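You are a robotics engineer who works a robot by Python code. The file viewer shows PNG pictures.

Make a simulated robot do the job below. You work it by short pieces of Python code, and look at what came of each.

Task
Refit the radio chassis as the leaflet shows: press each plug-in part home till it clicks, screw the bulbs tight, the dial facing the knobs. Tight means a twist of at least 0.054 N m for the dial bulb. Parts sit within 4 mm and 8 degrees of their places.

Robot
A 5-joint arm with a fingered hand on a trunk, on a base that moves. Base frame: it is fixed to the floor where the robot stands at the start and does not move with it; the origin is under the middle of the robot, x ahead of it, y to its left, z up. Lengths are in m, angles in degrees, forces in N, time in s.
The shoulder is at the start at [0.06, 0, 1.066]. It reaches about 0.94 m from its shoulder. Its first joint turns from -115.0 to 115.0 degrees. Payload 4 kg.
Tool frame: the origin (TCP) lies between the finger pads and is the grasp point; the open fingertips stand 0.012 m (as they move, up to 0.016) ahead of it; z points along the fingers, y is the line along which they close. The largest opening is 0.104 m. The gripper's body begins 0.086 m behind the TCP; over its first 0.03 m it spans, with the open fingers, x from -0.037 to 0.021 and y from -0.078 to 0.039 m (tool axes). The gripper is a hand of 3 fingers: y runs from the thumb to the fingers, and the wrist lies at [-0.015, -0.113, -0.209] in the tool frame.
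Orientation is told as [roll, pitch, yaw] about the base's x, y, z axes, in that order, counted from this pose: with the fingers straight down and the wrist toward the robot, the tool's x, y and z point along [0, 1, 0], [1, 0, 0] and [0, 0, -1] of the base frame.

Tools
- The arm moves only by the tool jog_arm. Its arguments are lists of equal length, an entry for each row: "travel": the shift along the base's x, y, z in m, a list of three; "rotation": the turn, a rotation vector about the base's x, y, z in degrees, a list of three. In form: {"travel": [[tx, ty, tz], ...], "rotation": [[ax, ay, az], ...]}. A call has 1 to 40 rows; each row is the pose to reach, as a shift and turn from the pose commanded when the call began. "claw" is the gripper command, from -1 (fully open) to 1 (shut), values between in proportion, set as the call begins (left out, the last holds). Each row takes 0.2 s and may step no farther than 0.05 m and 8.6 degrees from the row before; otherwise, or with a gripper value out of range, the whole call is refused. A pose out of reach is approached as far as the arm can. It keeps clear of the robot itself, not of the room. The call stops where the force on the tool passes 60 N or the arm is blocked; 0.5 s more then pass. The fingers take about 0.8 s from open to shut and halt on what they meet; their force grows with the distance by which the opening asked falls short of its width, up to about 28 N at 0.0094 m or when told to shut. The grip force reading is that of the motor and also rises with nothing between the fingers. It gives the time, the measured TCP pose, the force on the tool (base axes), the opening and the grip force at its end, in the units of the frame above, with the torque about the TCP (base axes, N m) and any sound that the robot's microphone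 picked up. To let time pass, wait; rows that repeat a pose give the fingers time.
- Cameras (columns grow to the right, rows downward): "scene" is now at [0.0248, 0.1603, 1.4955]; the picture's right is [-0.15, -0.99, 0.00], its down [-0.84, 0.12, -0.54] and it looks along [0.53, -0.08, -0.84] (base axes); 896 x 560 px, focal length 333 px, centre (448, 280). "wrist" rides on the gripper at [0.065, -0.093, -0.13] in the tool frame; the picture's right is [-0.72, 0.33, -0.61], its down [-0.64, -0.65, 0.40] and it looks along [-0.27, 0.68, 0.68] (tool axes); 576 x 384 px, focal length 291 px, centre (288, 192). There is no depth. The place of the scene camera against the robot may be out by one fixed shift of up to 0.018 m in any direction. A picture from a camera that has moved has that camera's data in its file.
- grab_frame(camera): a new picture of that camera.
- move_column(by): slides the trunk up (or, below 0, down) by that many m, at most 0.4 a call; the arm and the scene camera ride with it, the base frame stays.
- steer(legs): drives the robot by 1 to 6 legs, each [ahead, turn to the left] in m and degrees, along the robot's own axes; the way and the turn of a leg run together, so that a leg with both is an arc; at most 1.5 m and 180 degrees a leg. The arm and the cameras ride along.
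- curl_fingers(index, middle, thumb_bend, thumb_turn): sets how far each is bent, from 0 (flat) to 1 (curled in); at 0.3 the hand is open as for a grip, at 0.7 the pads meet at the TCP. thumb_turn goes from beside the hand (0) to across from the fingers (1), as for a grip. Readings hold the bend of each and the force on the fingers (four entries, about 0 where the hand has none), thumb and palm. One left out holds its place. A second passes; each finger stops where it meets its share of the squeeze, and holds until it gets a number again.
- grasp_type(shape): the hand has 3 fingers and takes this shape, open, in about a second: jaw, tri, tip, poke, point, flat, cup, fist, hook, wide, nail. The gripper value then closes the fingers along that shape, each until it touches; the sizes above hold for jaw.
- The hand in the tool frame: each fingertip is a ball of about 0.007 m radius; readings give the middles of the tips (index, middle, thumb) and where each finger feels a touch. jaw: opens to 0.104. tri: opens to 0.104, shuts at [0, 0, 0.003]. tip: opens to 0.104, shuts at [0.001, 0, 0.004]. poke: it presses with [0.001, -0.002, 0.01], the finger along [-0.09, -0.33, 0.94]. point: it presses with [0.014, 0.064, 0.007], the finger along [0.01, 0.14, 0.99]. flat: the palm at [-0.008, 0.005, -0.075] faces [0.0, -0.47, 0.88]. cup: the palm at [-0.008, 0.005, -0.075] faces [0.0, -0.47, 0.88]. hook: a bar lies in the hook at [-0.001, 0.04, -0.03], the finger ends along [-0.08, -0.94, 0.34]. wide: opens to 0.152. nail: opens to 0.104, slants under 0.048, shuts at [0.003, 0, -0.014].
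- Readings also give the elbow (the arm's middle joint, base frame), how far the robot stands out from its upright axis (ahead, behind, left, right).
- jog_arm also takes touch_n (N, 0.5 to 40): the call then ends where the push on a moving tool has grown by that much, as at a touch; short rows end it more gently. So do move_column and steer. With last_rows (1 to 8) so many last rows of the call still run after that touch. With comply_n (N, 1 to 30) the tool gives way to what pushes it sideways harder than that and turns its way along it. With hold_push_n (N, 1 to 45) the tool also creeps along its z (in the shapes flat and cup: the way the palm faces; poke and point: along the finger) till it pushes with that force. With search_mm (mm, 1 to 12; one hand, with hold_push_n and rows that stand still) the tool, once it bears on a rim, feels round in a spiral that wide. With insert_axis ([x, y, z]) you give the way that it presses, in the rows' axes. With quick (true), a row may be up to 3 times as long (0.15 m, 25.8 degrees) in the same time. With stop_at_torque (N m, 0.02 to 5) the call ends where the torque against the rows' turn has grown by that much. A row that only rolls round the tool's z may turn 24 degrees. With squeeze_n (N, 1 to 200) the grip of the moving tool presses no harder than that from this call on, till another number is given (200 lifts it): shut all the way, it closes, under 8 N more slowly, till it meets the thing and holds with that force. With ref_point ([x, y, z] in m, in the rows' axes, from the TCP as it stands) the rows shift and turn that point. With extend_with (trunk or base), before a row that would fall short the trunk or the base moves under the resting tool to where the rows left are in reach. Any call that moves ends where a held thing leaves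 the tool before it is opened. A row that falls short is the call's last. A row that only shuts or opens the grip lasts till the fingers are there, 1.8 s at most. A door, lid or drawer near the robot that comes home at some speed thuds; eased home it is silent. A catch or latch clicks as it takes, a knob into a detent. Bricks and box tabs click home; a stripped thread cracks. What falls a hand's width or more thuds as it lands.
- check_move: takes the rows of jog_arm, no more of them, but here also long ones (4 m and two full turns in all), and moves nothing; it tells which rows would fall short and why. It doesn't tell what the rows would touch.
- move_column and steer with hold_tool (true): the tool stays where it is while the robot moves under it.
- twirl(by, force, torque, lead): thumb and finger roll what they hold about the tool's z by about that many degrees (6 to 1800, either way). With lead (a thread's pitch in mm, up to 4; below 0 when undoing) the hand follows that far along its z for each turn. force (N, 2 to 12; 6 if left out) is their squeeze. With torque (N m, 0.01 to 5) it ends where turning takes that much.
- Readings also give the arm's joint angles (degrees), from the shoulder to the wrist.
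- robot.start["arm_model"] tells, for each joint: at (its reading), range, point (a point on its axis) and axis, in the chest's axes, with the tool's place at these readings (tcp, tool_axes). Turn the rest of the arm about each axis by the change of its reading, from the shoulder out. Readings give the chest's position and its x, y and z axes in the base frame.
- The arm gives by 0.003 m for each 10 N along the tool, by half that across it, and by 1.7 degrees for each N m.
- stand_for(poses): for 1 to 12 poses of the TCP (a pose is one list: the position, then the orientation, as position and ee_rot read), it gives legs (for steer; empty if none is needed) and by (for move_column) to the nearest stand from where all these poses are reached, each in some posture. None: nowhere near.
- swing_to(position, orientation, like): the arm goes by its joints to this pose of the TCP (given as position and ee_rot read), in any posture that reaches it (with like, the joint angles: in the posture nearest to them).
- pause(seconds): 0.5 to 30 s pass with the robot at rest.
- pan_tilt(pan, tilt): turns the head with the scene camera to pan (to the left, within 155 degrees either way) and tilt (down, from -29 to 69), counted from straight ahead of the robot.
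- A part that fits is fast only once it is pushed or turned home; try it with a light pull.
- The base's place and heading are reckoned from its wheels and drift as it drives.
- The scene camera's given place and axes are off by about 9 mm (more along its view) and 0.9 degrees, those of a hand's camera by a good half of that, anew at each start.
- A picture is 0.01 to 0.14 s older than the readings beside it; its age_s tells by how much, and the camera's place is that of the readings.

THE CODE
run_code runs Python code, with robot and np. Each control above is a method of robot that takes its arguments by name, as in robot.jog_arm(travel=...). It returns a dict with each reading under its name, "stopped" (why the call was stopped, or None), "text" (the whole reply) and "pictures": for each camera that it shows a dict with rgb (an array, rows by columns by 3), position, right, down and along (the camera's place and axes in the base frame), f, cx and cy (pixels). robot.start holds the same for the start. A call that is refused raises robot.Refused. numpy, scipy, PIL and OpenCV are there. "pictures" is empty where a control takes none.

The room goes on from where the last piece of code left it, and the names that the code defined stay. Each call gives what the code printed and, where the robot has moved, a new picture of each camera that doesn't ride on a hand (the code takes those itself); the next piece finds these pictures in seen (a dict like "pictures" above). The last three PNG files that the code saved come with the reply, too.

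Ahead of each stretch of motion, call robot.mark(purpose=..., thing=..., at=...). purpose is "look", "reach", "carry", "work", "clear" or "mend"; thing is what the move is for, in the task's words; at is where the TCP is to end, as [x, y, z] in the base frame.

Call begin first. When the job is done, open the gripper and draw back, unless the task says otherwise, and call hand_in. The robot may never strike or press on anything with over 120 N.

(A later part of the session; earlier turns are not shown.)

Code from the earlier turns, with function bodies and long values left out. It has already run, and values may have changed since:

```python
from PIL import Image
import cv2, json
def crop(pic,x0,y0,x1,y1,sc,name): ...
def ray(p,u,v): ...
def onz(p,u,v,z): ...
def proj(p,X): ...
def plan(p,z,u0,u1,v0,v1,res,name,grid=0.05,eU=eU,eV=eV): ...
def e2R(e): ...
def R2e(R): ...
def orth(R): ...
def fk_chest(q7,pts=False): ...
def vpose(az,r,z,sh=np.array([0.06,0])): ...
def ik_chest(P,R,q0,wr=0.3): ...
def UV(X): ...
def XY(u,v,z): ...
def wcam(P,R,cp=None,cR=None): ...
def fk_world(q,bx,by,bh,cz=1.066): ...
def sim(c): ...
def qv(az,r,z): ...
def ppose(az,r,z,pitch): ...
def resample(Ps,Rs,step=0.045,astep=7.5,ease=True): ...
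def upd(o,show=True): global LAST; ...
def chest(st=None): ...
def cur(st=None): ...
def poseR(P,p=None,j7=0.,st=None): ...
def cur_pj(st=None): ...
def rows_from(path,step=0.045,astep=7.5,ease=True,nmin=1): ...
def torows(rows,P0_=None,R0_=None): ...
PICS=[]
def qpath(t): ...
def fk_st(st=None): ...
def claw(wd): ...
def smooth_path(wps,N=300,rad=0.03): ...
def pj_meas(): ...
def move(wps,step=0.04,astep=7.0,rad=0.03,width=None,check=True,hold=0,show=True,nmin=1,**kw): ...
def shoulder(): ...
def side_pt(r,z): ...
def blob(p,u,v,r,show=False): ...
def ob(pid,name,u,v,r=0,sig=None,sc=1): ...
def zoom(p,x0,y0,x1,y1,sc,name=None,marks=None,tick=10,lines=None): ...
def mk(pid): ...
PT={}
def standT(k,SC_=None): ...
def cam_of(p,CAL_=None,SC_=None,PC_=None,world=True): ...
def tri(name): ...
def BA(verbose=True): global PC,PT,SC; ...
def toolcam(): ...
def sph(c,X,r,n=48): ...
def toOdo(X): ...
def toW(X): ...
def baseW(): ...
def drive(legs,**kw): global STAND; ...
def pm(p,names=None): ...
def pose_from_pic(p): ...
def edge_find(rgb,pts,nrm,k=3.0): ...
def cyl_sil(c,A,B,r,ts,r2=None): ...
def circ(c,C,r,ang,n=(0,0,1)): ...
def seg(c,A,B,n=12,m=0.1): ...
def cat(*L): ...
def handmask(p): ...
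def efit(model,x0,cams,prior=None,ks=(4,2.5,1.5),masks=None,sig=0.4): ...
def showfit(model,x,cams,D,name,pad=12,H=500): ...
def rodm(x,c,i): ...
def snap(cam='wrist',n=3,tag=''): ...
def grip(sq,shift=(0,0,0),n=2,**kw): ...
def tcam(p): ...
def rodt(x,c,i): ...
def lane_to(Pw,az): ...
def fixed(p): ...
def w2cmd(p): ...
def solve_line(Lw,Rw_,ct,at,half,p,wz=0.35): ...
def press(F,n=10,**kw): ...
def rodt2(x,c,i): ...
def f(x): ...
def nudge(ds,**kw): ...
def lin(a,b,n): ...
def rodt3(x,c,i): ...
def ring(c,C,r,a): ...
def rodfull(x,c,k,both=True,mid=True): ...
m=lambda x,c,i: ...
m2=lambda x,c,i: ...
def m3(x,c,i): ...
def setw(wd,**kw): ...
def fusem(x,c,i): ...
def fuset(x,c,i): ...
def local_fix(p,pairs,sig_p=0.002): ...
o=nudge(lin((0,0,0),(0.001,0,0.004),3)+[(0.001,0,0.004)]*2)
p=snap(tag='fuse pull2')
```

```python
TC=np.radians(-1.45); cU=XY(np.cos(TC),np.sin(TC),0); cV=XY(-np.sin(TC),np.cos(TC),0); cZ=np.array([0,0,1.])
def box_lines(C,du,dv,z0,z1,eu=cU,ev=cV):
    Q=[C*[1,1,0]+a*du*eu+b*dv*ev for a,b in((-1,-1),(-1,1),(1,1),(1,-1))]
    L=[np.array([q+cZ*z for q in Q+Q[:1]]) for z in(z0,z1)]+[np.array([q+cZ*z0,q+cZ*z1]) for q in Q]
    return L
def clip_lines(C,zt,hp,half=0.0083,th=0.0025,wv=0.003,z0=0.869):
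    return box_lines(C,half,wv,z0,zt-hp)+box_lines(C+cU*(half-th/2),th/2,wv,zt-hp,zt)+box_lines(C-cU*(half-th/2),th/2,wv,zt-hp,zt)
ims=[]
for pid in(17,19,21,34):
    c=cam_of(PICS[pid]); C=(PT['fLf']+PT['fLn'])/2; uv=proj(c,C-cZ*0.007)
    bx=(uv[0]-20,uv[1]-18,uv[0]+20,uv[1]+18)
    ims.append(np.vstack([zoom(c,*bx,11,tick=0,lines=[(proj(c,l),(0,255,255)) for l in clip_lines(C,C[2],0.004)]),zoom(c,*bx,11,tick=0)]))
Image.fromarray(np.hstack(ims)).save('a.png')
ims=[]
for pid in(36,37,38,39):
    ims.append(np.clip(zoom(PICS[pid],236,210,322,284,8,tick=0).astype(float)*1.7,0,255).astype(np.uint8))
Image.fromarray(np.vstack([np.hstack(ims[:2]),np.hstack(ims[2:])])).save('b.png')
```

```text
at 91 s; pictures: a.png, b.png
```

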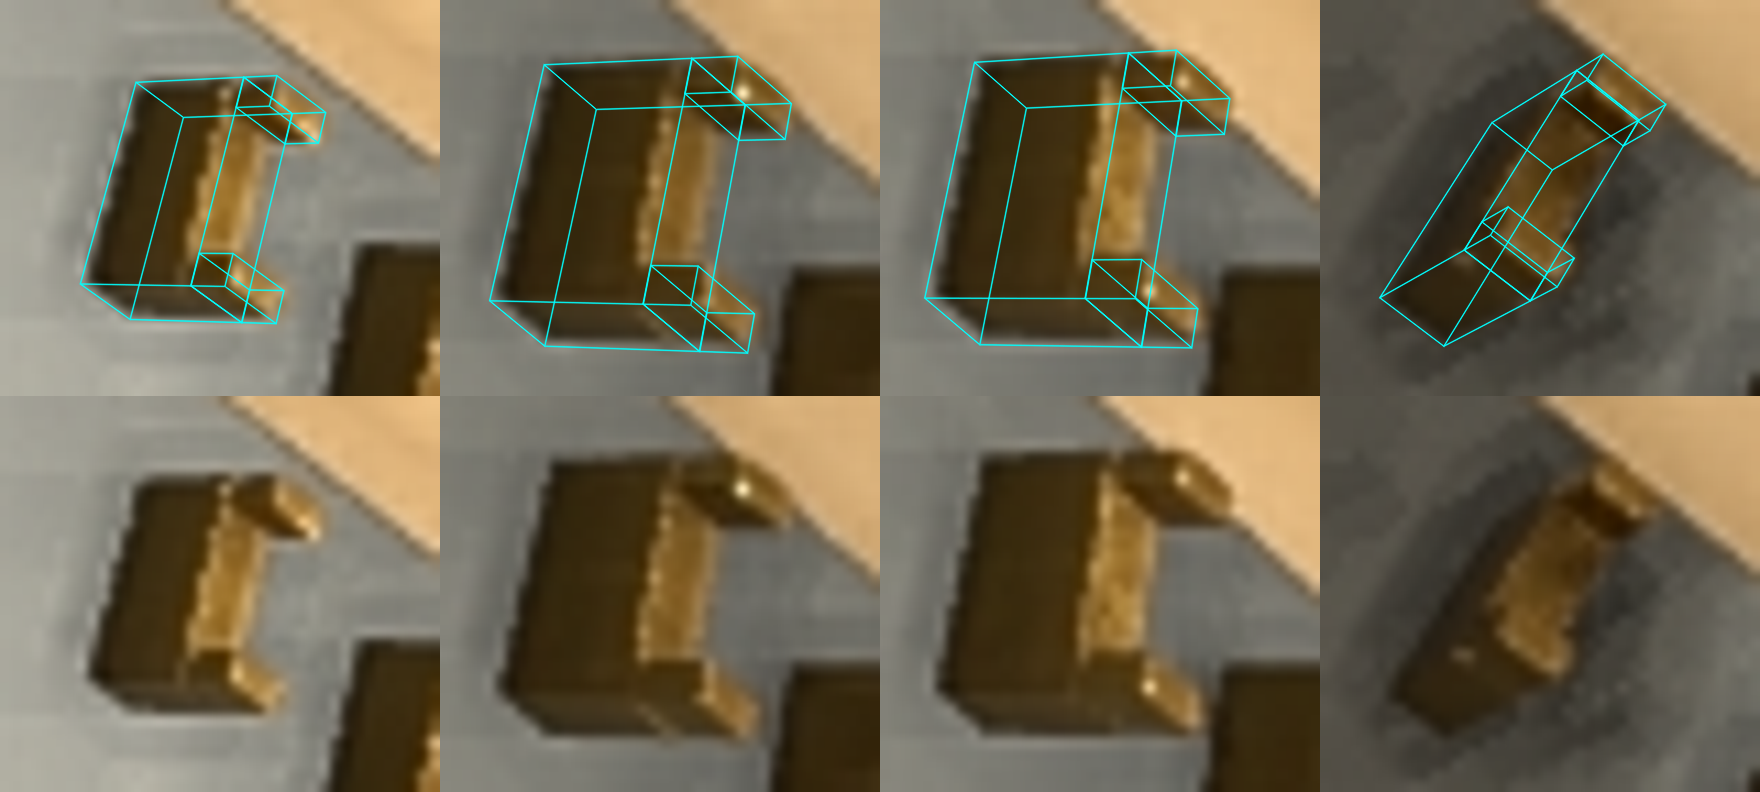

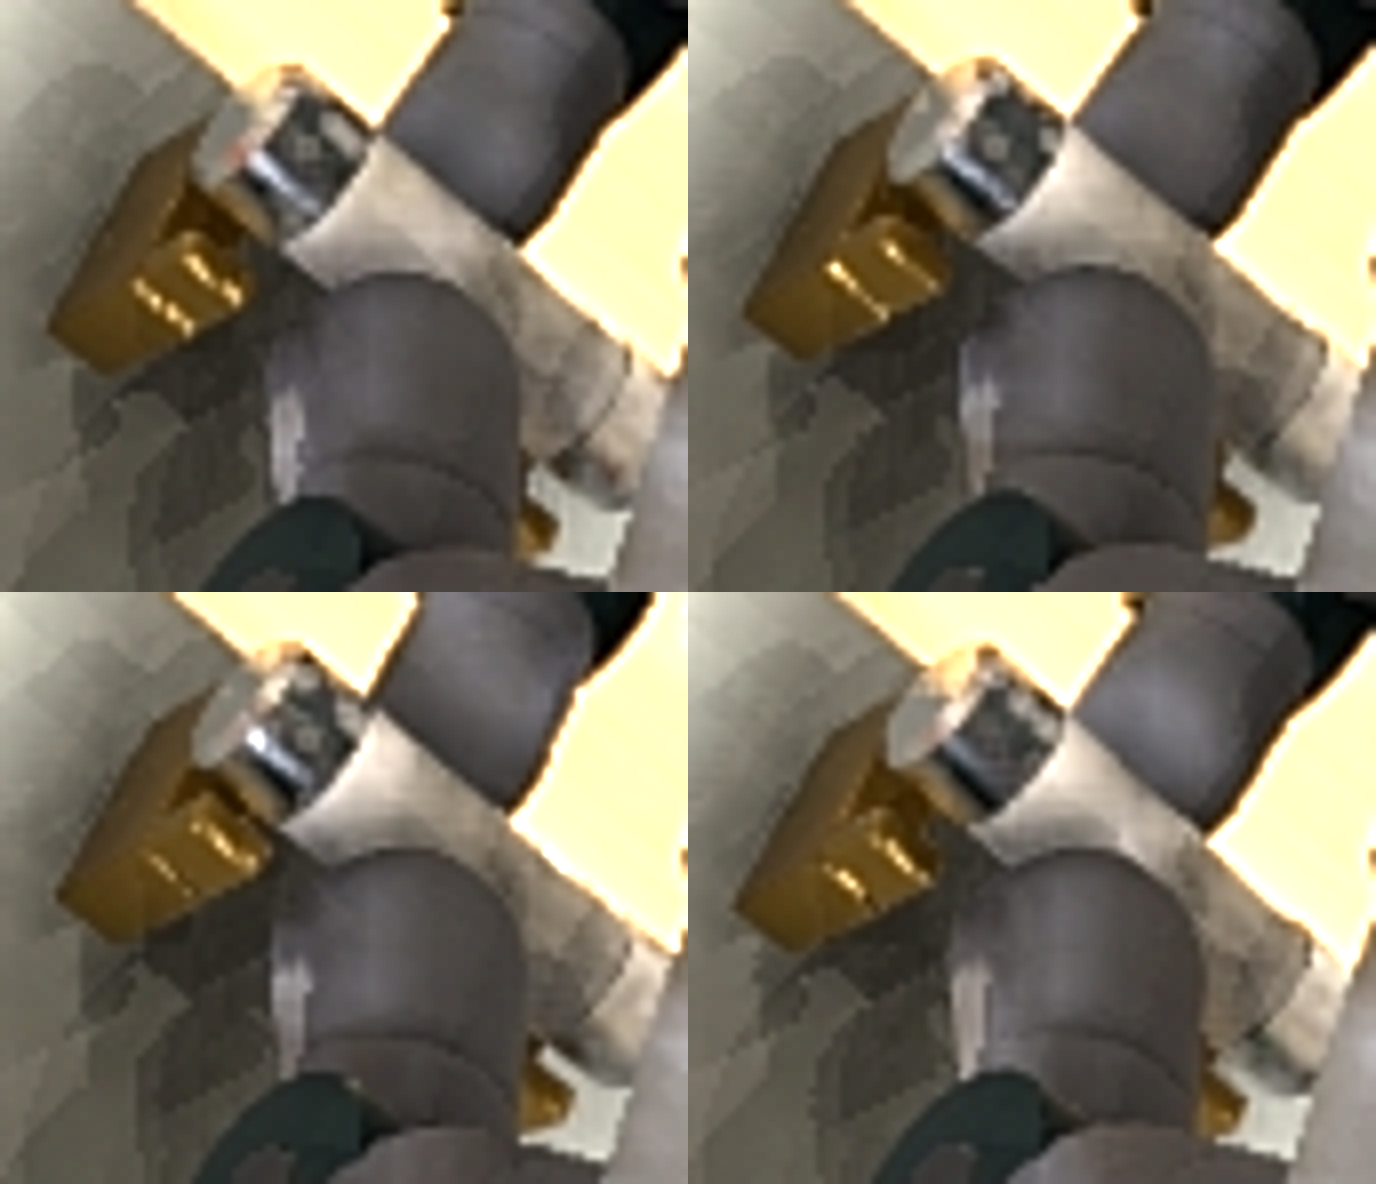

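```python
pp=[PICS[i] for i in(30,34)]; cams=[cam_of(q) for q in pp]
def rodw(x,c,i):
    A=XY(x[0]+x[3]*0.064,x[1]+0.064,x[2]+x[4]*0.064); B=XY(x[0]-x[3]*0.064,x[1]-0.064,x[2]-x[4]*0.064); a=(A-B)/np.linalg.norm(A-B)
    ts=np.r_[np.linspace(0.02,0.07,3),np.linspace(0.16,0.84,24),np.linspace(0.93,0.98,3)]
    return cat(cyl_sil(c,A,B,0.00495,ts),circ(c,A,0.0049,[-50,-25,0,25,50],a) if (c['position']-A)@a<0 else circ(c,A,0.0049,[130,155,180,205,230],a),circ(c,B,0.0049,[-50,-25,0,25,50],a))
Lw=(PT['pLf']+PT['pLn'])/2; Rw_=(PT['pRf']+PT['pRn'])/2; m_=UV((Lw+Rw_)/2); print(m_,UV(Lw),UV(Rw_))
hm=handmask(PICS[30]).astype(np.uint8); cv2.circle(hm,(282,270),19,1,-1)
x,D=efit(rodw,[m_[0],m_[1],m_[2]-0.001,0.027,0],cams,[0.0003,0.003,0.004,0.003,0.03],masks=[hm>0,None]); showfit(rodw,x,cams,D,'a.png')
```

```text
[ 0.7483 -0.1686  0.9252] [ 0.7497 -0.1186  0.9252] [ 0.7469 -0.2186  0.9252]
  efit n 112 rms px 0.21 x [ 0.7488 -0.1682  0.924   0.0302 -0.0092] sd mm [0.18 0.11 0.25 2.53 3.7 ]
at 91 s; pictures: a.png
```

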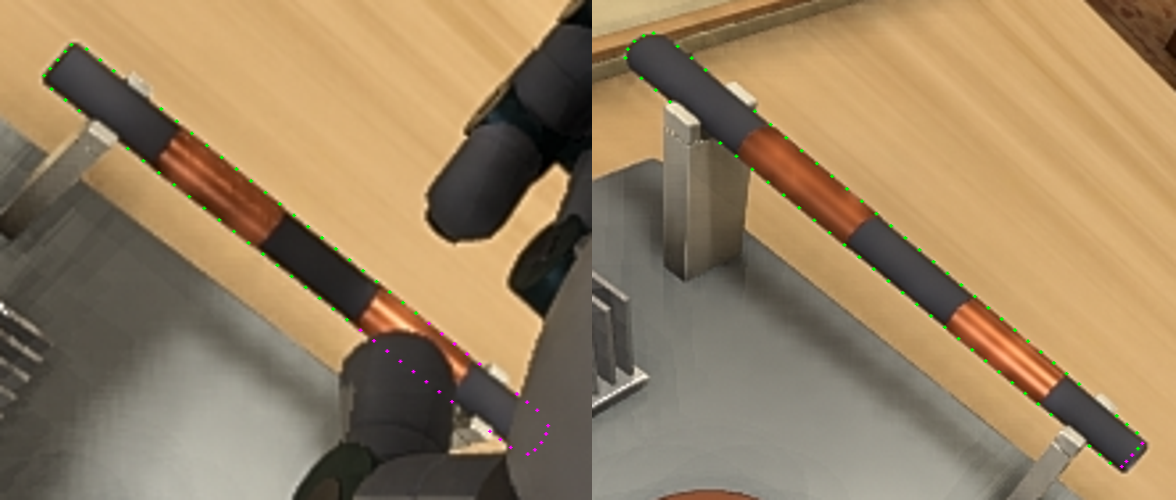

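```python
o=nudge(lin((0,0,0),(-0.0005,0,-0.004),2)+lin((-0.0005,0,-0.004),(-0.0005,0,-0.015),8),touch_n=6)
print(o['finger forces'],o['fingertips'])
p=snap(tag='fuse mouth'); print(p['id'],UV(fixed(p)[0]))
zoom(p,220,190,340,310,7,'a.png',tick=10,marks=pm(p));
```

```text
t 93.6 P [0.8044, -0.0027, 0.8754] e [0.1, 0.0, 19.8] F [0.3, -0.1, 2.0] T [0.03, 0.01, 0.06] w 0.0041 g 12.9 stop: stopped in row 8: the force on the tool changed by as much as was asked; the commanded pose now lies on the row's line, as far along as the tool got {'touch': [[0.0041, 0.0021, -0.0135], None, [0.0029, -0.007, -0.0145]], "joints allow a turn about the tool's z of": [0.0, 0.0], 'stopped in row 8': "the force on the tool changed by as much as was asked; the commanded pose now lies on the row's line, as far along as the tool got"}
[13.2, 0.1, 0.0, 0.0, 13.3, 0.0] [[0.0037, 0.0056, -0.0139], [-0.0081, -0.0028, -0.0586], [0.0035, -0.0132, -0.0164]]
41 [ 0.7451 -0.2971  0.8761]
at 94 s; pictures: scene, a.png
```

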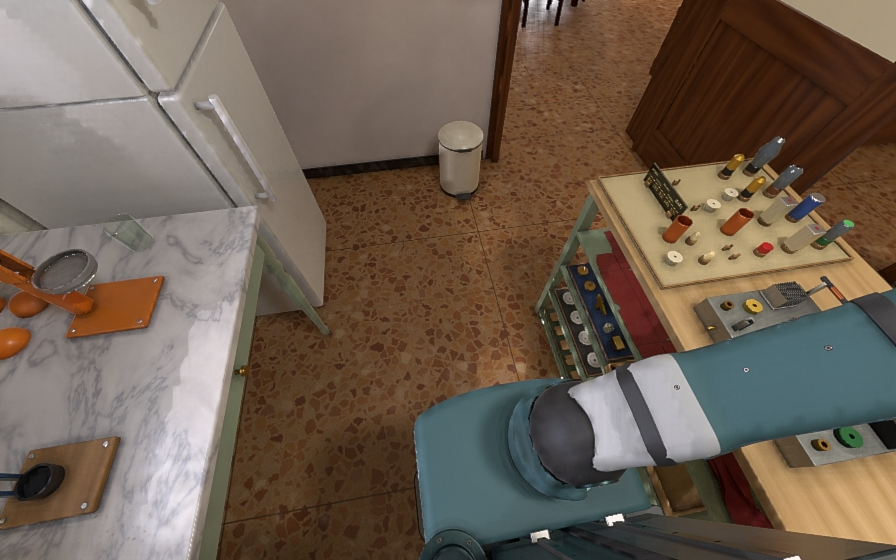

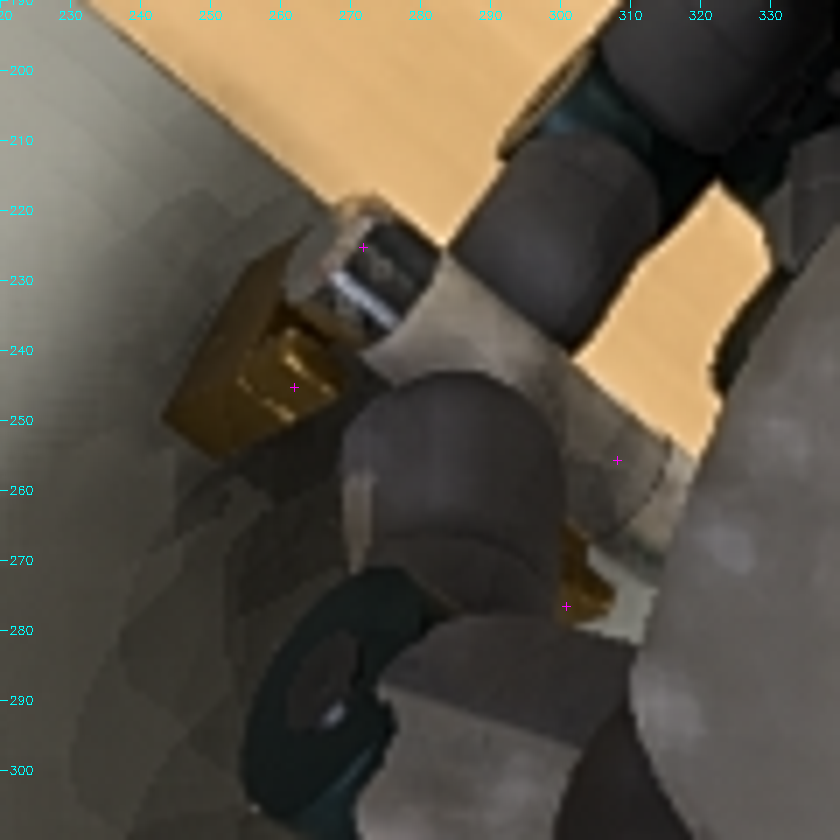

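```python
setw(0.017)
p=snap(tag='fuse released'); a=zoom(p,220,190,340,310,6,tick=10)
nudge(lin((0,0,0),(-0.0012,0,0.017),2))
o=grip(12,n=1)
p=snap(tag='fuse above'); b=zoom(p,220,190,340,310,6,tick=10,marks=pm(p))
Image.fromarray(np.hstack([a,b])).save('a.png'); print(UV(fixed(p)[0]))
```

```text
t 94.8 P [0.8049, -0.002, 0.8754] e [0.0, 0.0, 19.8] F [0.2, 0.2, 0.0] T [-0.02, 0.0, 0.01] w 0.0183 g 0.1 stop: None {'mean force': [0.13, -0.13, 1.04], "joints allow a turn about the tool's z of": [0.0, 0.0]}
t 95.6 P [0.8033, -0.0032, 0.8938] e [0.0, -0.1, 19.8] F [0.4, 0.3, 0.1] T [-0.06, -0.01, 0.0] w 0.0182 g 0.0 stop: None {"joints allow a turn about the tool's z of": [0.0, 0.0]}
t 96.9 P [0.8033, -0.0031, 0.8934] e [0.0, -0.1, 19.8] F [-0.3, 0.4, -0.4] T [0.03, -0.02, -0.02] w 0.0 g 7.3 stop: None {'mean force': [0.26, -0.19, -0.07], "joints allow a turn about the tool's z of": [0.0, 0.0]}
   fingers [0.0, 0.0, 0.1, 0.1, 0.0, 0.0] [[0.0037, 0.0059, -0.0131], [-0.0082, -0.004, -0.0466], [0.0018, -0.0065, -0.0134]] {}
[ 0.7423 -0.2965  0.8925]
at 97 s; pictures: scene, a.png
```

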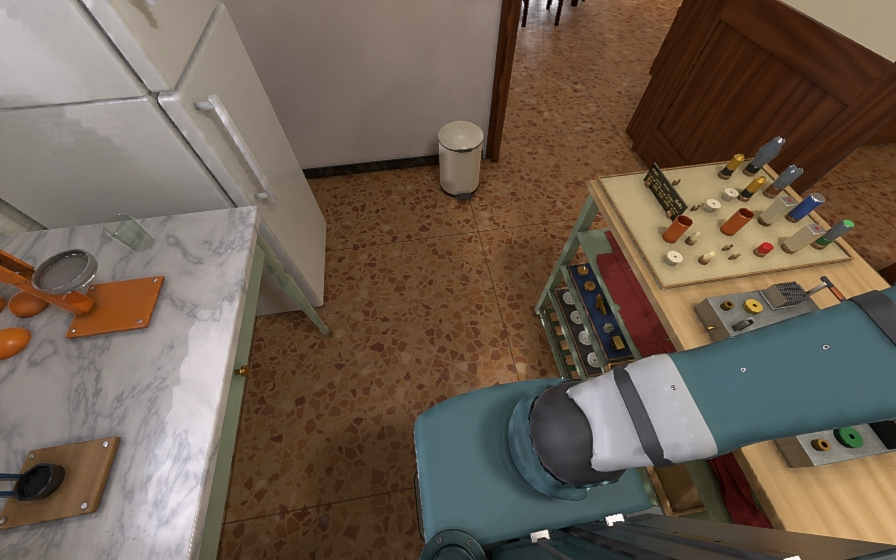

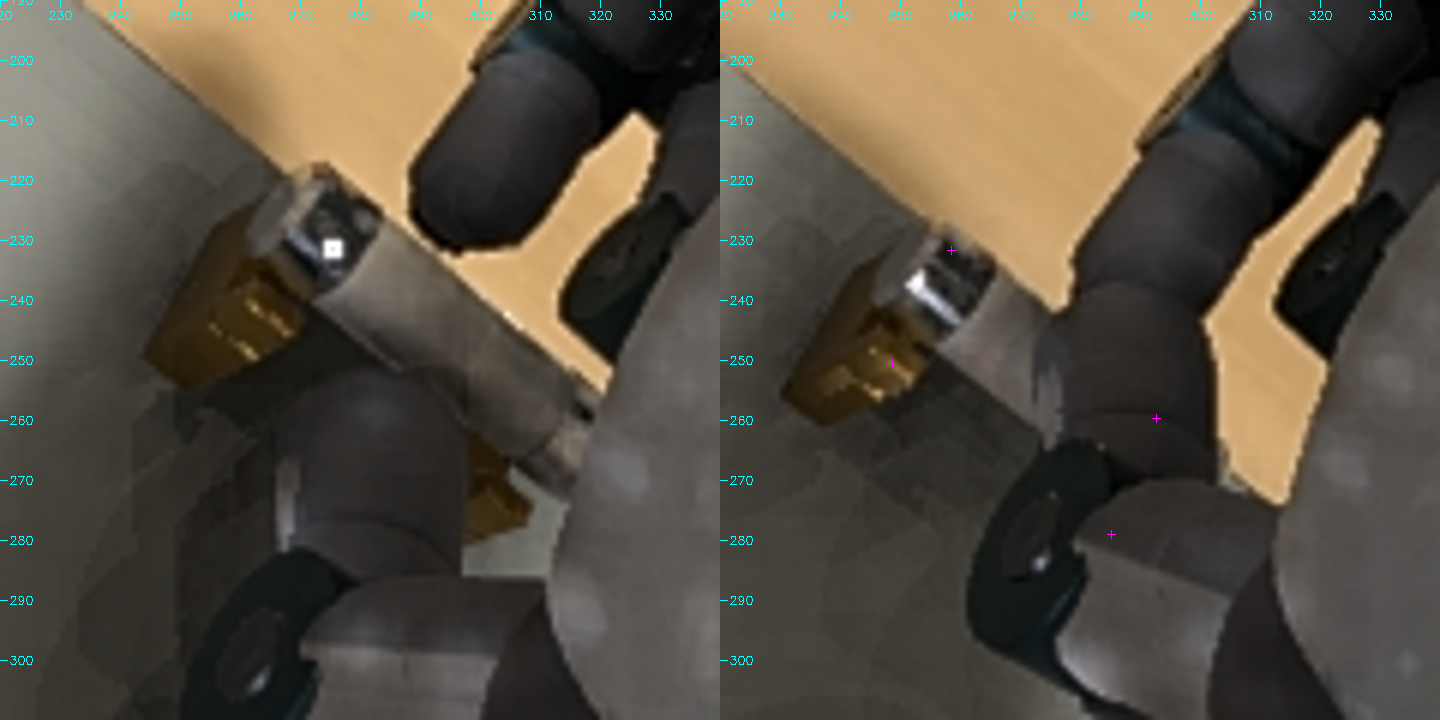

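```python
o=nudge(lin((0,0,0),(-0.0005,0,-0.006),2)+lin((-0.0005,0,-0.006),(-0.0005,0,-0.023),12),touch_n=17)
print(o['finger forces'],o['fingertips'])
p=snap(tag='fuse pressed'); print(p['id'],UV(fixed(p)[0]))
zoom(p,220,190,340,310,7,'a.png',tick=10,marks=pm(p));
```

```text
t 100.0 P [0.802, -0.0029, 0.8835] e [0.2, -0.3, 19.5] F [0.2, 0.2, 4.9] T [0.01, 0.05, 0.03] w 0.0 g 11.8 stop: stopped in row 13: the force on the tool changed by as much as was asked; the commanded pose now lies on the row's line, as far along as the tool got {"joints allow a turn about the tool's z of": [0.0, 0.0], 'heard': 'snap', 'stopped in row 13': "the force on the tool changed by as much as was asked; the commanded pose now lies on the row's line, as far along as the tool got"}
[0.0, 0.1, 0.1, 0.0, 0.0, 0.0] [[0.0039, 0.0027, -0.0149], [-0.0075, -0.0032, -0.0579], [0.0031, -0.0069, -0.0163]]
44 [ 0.7434 -0.2965  0.8814]
at 100 s; pictures: scene, a.png
```

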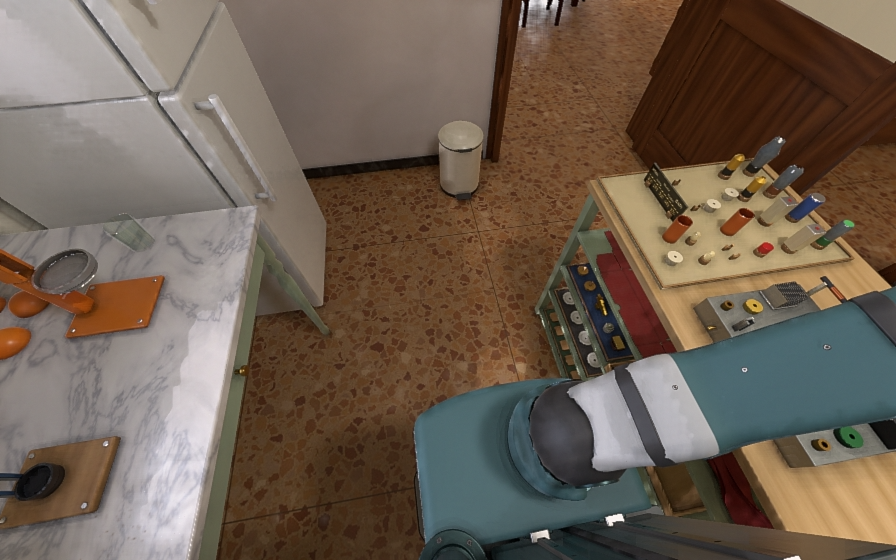

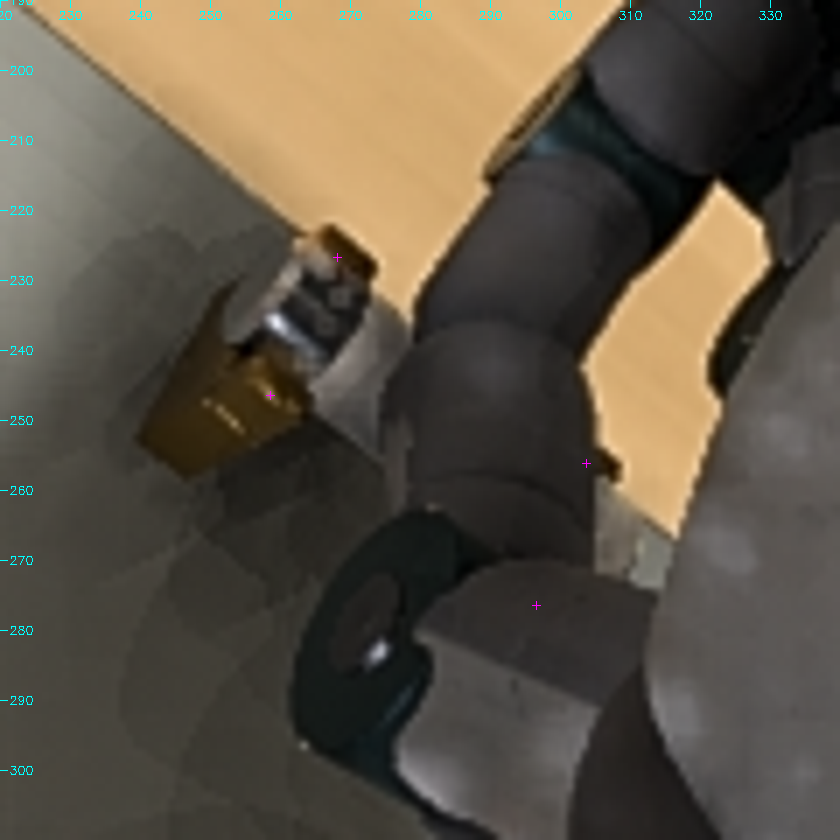

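```python
c=cam_of(PICS[5]); print('edge (wrist)',[UV(onz(c,u/2,v/2,0.820))[:2] for u,v in((5,558),(300,517),(630,471))])
c=cam_of(PICS[0]); print('edge (scene)',[UV(onz(c,u,v,0.820))[:2] for u,v in((272,352),(677,165))],'legs',[UV(onz(c,u,v,0.0))[:2] for u,v in((362,415),(580,297))])
def revm(prof,rings):
    """prof: list of (z0,z1,r0,r1) indices into x; rings: (z index, r index, angles)"""
    def m(x,c,i):
        O=XY(x[0],x[1],0); L=[]
        for a,b,r0,r1 in prof: L.append(cyl_sil(c,O+cZ*x[a],O+cZ*x[b],x[r0],np.linspace(0.12,0.88,8),x[r1]))
        for a,r,ang in rings: L.append(circ(c,O+cZ*x[a],x[r],ang))
        return cat(*L)
    return m
NEAR=np.arange(-60,61,15); FAR=NEAR+180; ALL=np.arange(0,360,15)
def outline(c,O,prof,ax=cZ):
    L=[]
    for z,r in prof: L.append((circ(c,O+ax*z,r,np.arange(0,361,10),ax)[0],(0,255,255)))
    return L
def partview(pid,O,prof,H=520,pad=8):
    c=cam_of(PICS[pid]); L=outline(c,O*[1,1,0],prof); a=np.vstack([l[0] for l in L]); lo=a.min(0)-pad; hi=a.max(0)+pad; sc=H/(hi[1]-lo[1]); sc=min(sc,600/(hi[0]-lo[0]))
    im=zoom(c,*lo,*hi,sc,tick=0,lines=L); o=np.zeros((H+8,im.shape[1],3),np.uint8); o[:min(H+8,im.shape[0])]=im[:H+8]; return o
print({n:UV(PT[n]) for n in('cap','plug','eye','vbig','vbr','vy1','vy2','S1','S2','C1','C2','RED','BLU','BLK','BR','Y1','Y2')})
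Image.fromarray(np.hstack([partview(i,PT['cap'],[(0.903,0.014),(0.834,0.014),(0.824,0.013)]) for i in(8,31,17)])).save('a.png')
Image.fromarray(np.hstack([partview(i,PT['plug'],[(0.856,0.011),(0.834,0.011),(0.824,0.012)]) for i in(31,17,20)])).save('b.png')
```

```text
edge (wrist) [array([ 0.4776, -0.2032]), array([ 0.4736, -0.3331]), array([ 0.4647, -0.6296])]
edge (scene) [array([0.4866, 0.3507]), array([ 0.4645, -0.8754])] legs [array([0.5001, 0.337 ]), array([ 0.4737, -0.8515])]
{'cap': array([0.9431, 0.1118, 0.9054]), 'plug': array([0.7845, 0.0244, 0.8569]), 'eye': array([0.9454, 0.0219, 0.9082]), 'vbig': array([0.9494, 0.2927, 0.9418]), 'vbr': array([0.9518, 0.2032, 0.9201]), 'vy1': array([0.8653, 0.2931, 0.8981]), 'vy2': array([0.8677, 0.2039, 0.8981]), 'S1': array([0.7518, 0.1034, 0.8944]), 'S2': array([0.592 , 0.1084, 0.8944]), 'C1': array([0.8663, 0.1131, 0.9066]), 'C2': array([0.8651, 0.0229, 0.9065]), 'RED': array([ 0.716 , -0.3769,  0.9205]), 'BLU': array([ 0.6846, -0.2416,  0.8813]), 'BLK': array([ 0.6828, -0.3058,  0.8814]), 'BR': array([ 0.6862, -0.1791,  0.8813]), 'Y1': array([ 0.6218, -0.1236,  0.8813]), 'Y2': array([ 0.618 , -0.2479,  0.8814])}
at 100 s; pictures: a.png, b.png
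```

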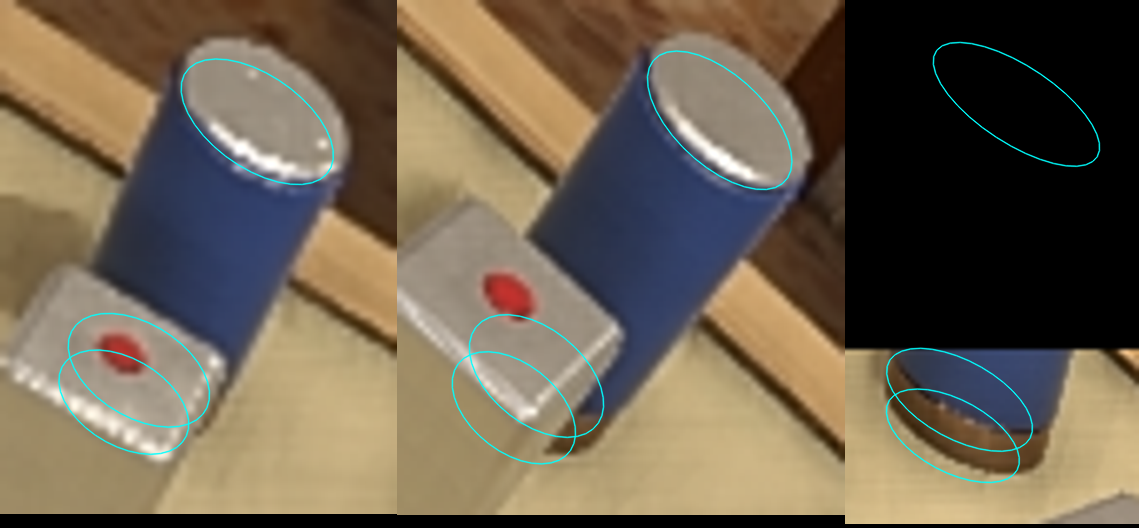

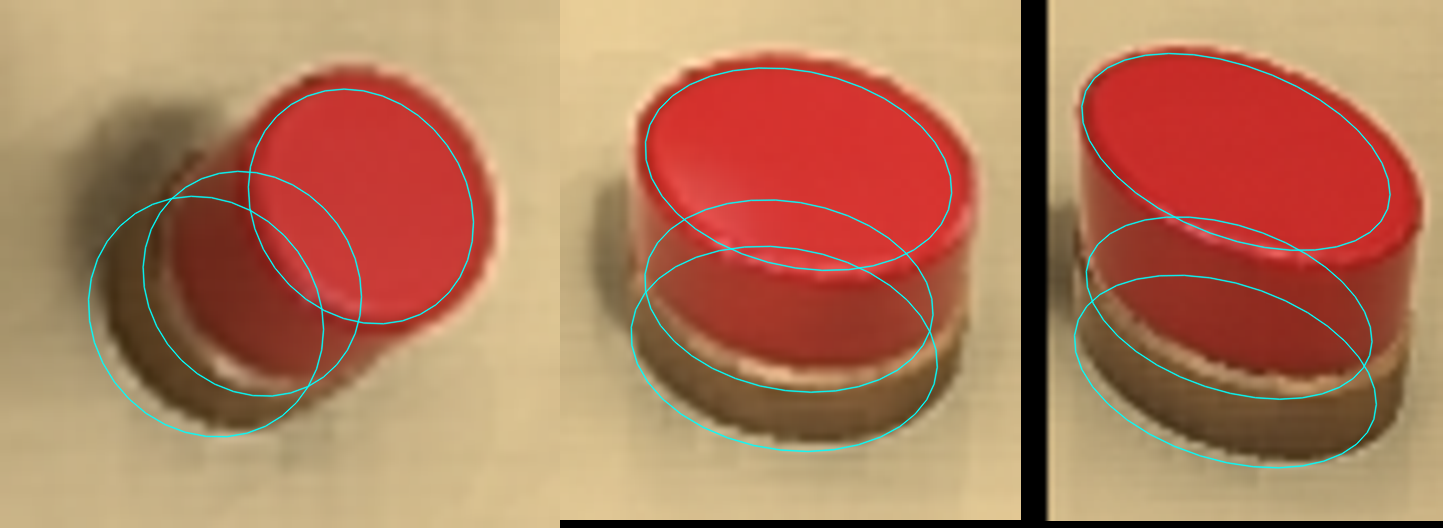

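```python
P_,R_=cur()
robot.mark(purpose='clear',thing='fuse',at=side_pt(0.64,1.0).tolist())
move([P_+[0,0,0.06],side_pt(0.64,1.0)],step=0.035,rad=0.04,width=0.04)
p=snap(tag='fuse done'); zoom(p,100,130,400,384,3,'a.png',tick=20,marks=pm(p))
robot.mark(purpose='reach',thing='blue capacitor',at=toOdo(PT['cap']).tolist())
o=upd(robot.grasp_type(shape='jaw'))
drive([[0.435,0]])
p=snap(tag='lane tray'); print(p['id']); zoom(p,0,0,420,384,3,'b.png',tick=20,marks=pm(p));
```

```text
t 101.7 P [0.8014, 0.0052, 1.0015] e [0.0, 0.3, 20.7] F [0.6, -0.5, -0.4] T [-0.01, 0.0, 0.0] w 0.0404 g 0.0 stop: None {"joints allow a turn about the tool's z of": [0.0, 0.0]}
   err mm [-2.5 -0.8  1.5] rot [-0.12  0.29  0.24]
t 102.6 P [0.8014, 0.0053, 1.0013] e [0.0, 0.3, 20.7] F [0.4, -1.0, 1.3] T [-0.01, 0.01, -0.01] w 0.092 g 0.1 stop: None 
t 105.5 P [0.6478, 0.408, 1.0019] e [0.0, 0.3, 20.7] F [0.1, 0.0, -0.6] T [0.04, 0.0, 0.01] w 0.1012 g 0.1 stop: None 
   base [0.1072 0.0737 1.0646] 89.31731888072648
46
at 106 s; pictures: scene, a.png, b.png
```

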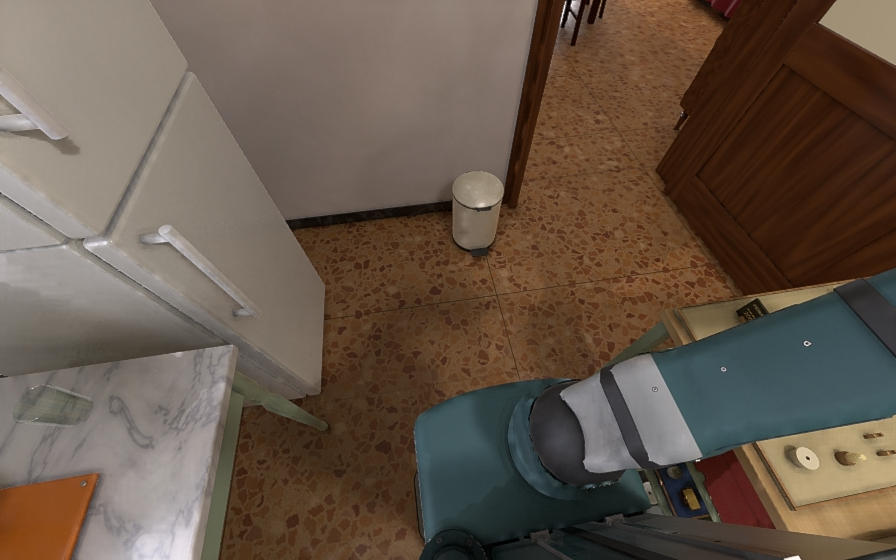

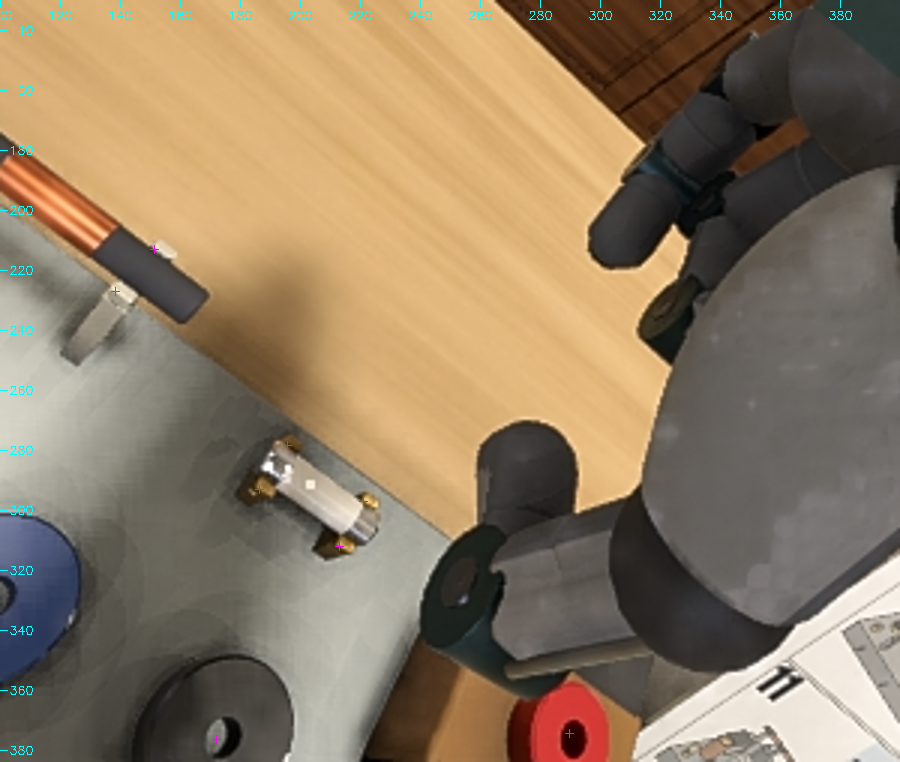

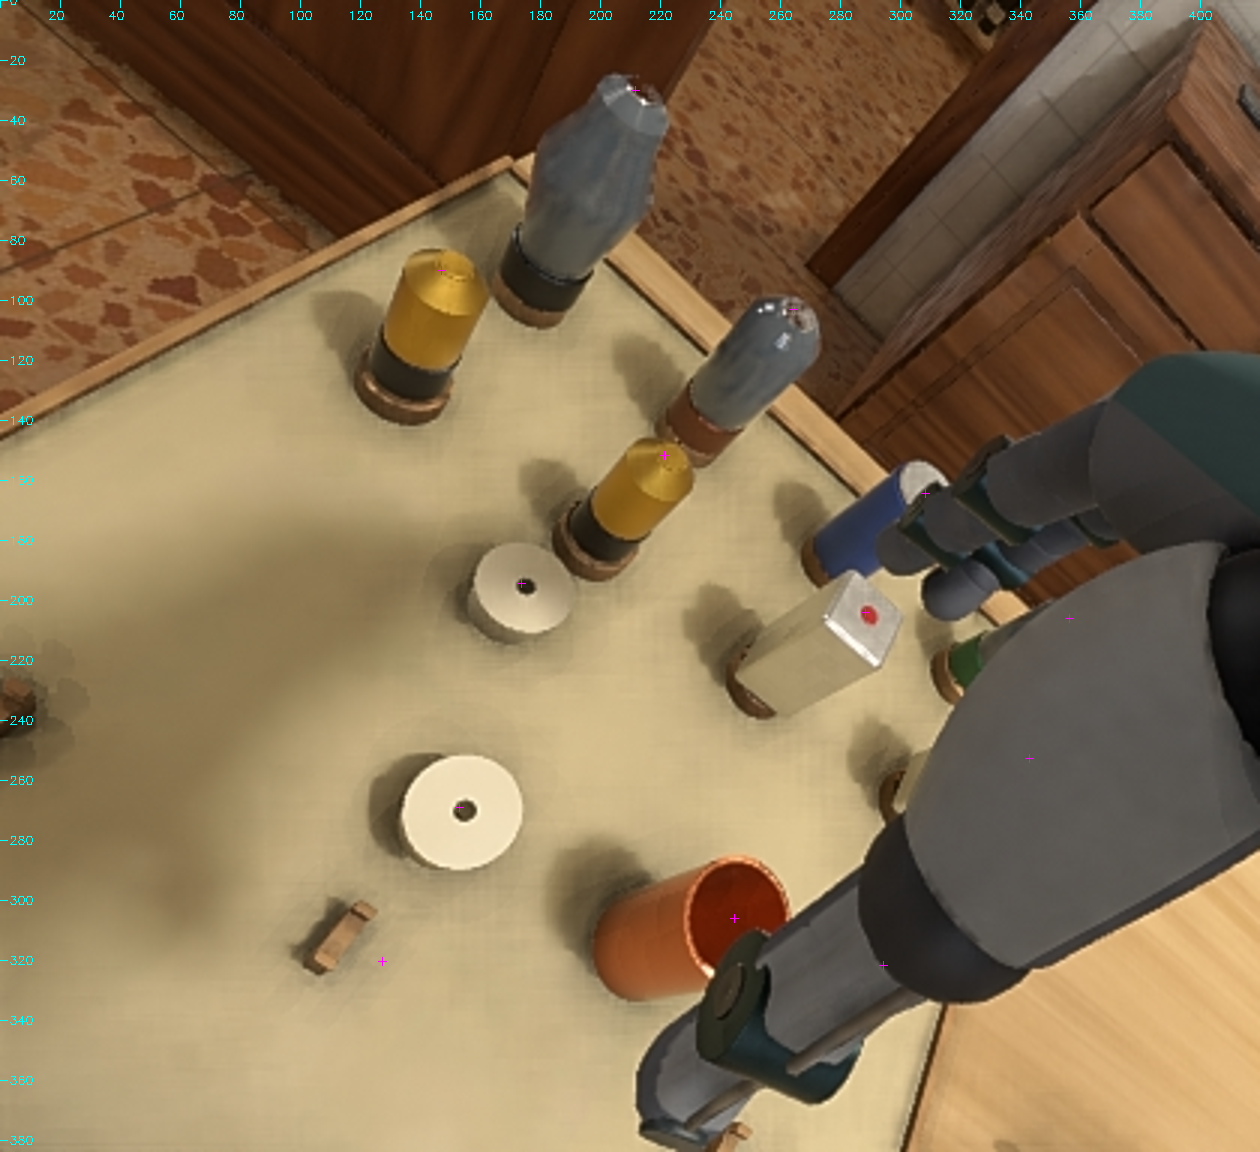

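```python
for n,(x_,y_,r) in dict(K1=(526,586,3),K2=(465,810,3.8),C1=(869,615,3)).items(): ob(46,n,x_,y_,r,sc=3)
for n,(x_,y_) in dict(vy1=(450,268),vy2=(671,456),vbig=(641,91),vbr=(797,313)).items(): ob(46,n,x_,y_,sc=3,sig=0.8)
for n,(x_,y_) in dict(BLK=(224,738),RED=(573,737),pRn=(122,293)).items(): ob(45,n,100+x_/3,130+y_/3,sig=0.4)
o=drive([[0.067,-89.3]],hold_tool=True); print(o['joint angles'],o['stands out'])
p=snap(tag='facing'); print(p['id']); zoom(p,0,0,420,384,3,'b.png',tick=20,marks=pm(p));
ps=snap('scene',3,'facing')
```

```text
t 110.2 P [0.6481, 0.4051, 1.0009] e [-0.7, 0.3, 20.2] F [0.5, -0.3, 0.0] T [0.0, 0.02, 0.0] w 0.1012 g 0.0 stop: None {'cut short': 'leg 1'}
   base [0.1123 0.0948 1.0643] 61.36806652908239
[63.2, 23.4, 0.0, 97.3, 0.0, 22.5, -1.2] [0.388, 0.286, 0.326, 0.61]
47
at 110 s; pictures: scene, b.png
```

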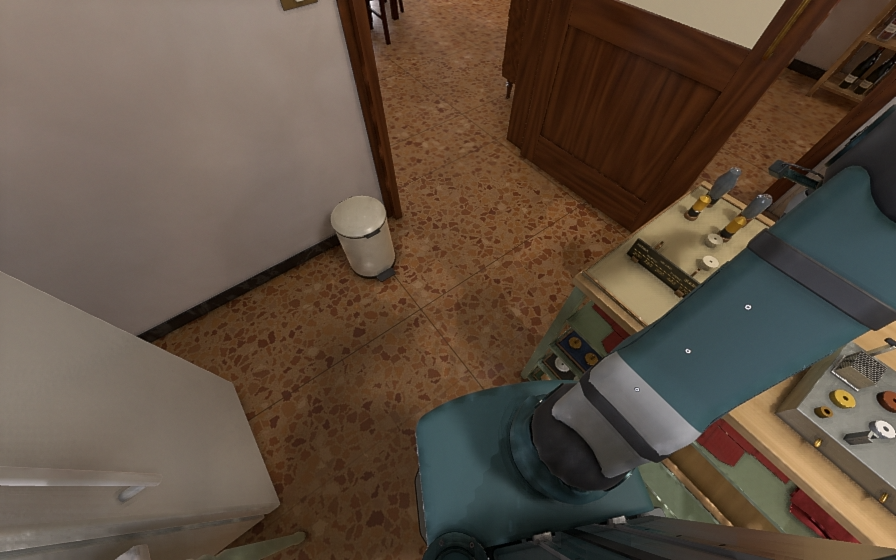

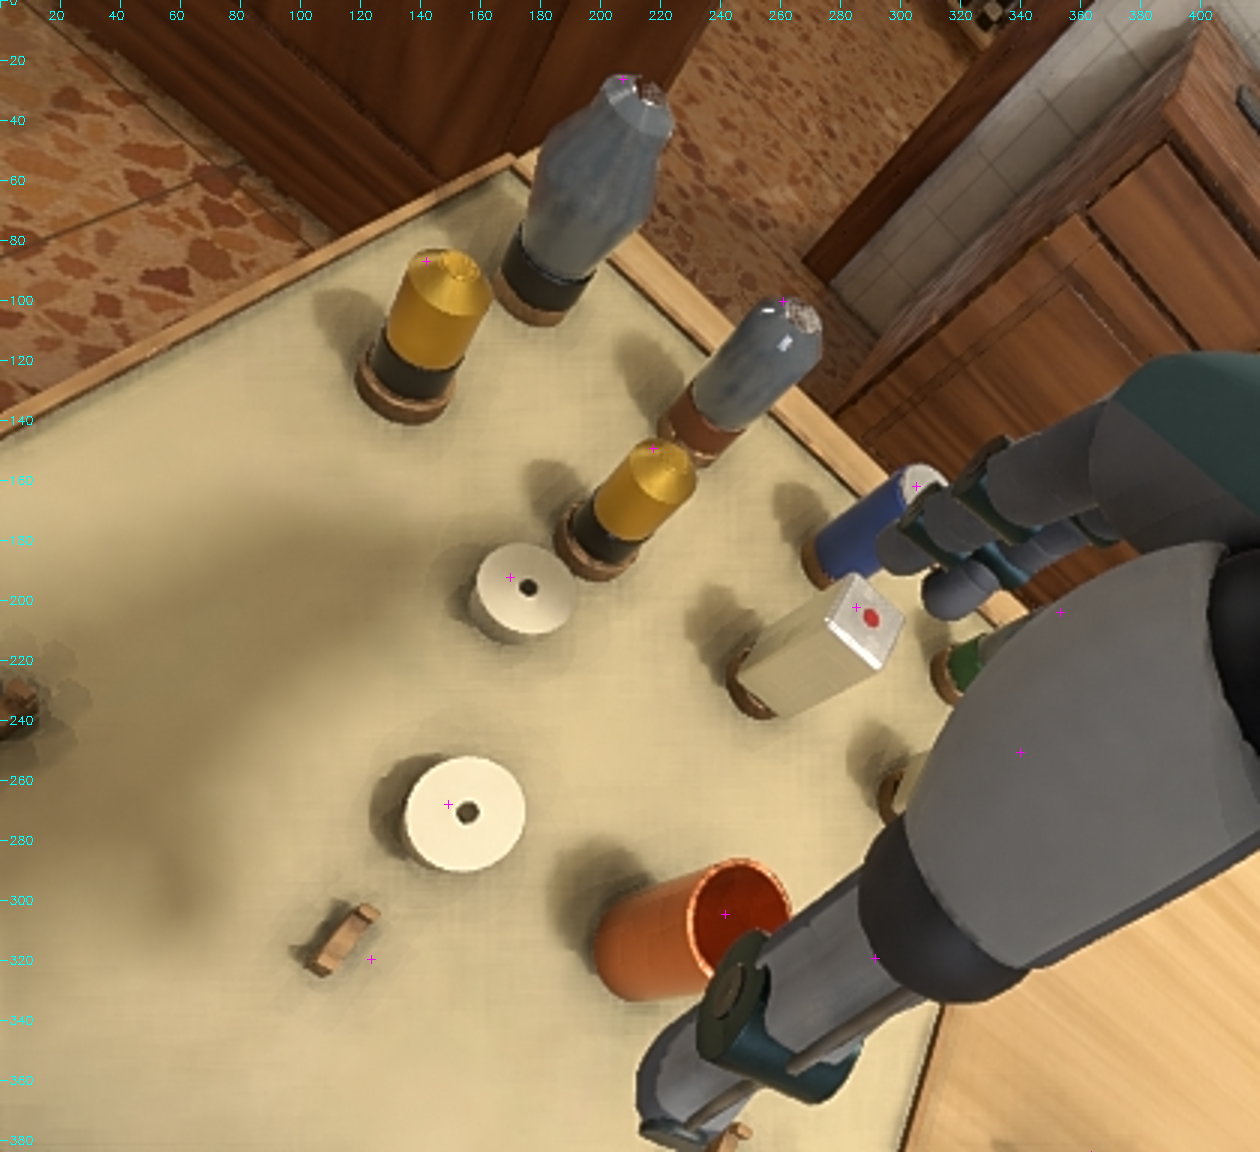

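```python
for n,(x_,y_,r) in dict(K1=(528,587,3),K2=(467,812,3.8),C1=(871,618,3)).items(): ob(47,n,x_,y_,r,sc=3)
for n,(x_,y_) in dict(vy1=(456,268),vy2=(675,457),vbig=(648,92),vbr=(802,316)).items(): ob(47,n,x_,y_,sc=3,sig=0.8)
o=drive([[0.051,-41.4]]); print(o['joint angles'],o['stands out'])
p=snap(tag='facing chassis'); print(p['id']); zoom(p,0,0,420,384,3,'b.png',tick=20,marks=pm(p));
ps=snap('scene',3,'facing')
```

```text
t 113.0 P [0.7073, -0.0031, 1.0004] e [-0.8, 0.4, -21.9] F [0.1, 0.0, 0.3] T [0.02, 0.01, -0.04] w 0.1012 g 0.0 stop: None 
   base [0.152  0.1272 1.0645] 19.330334993795894
[63.2, 23.4, 0.0, 97.3, 0.0, 22.5, -1.1] [0.388, 0.286, 0.326, 0.61]
49
at 113 s; pictures: scene, b.png
```

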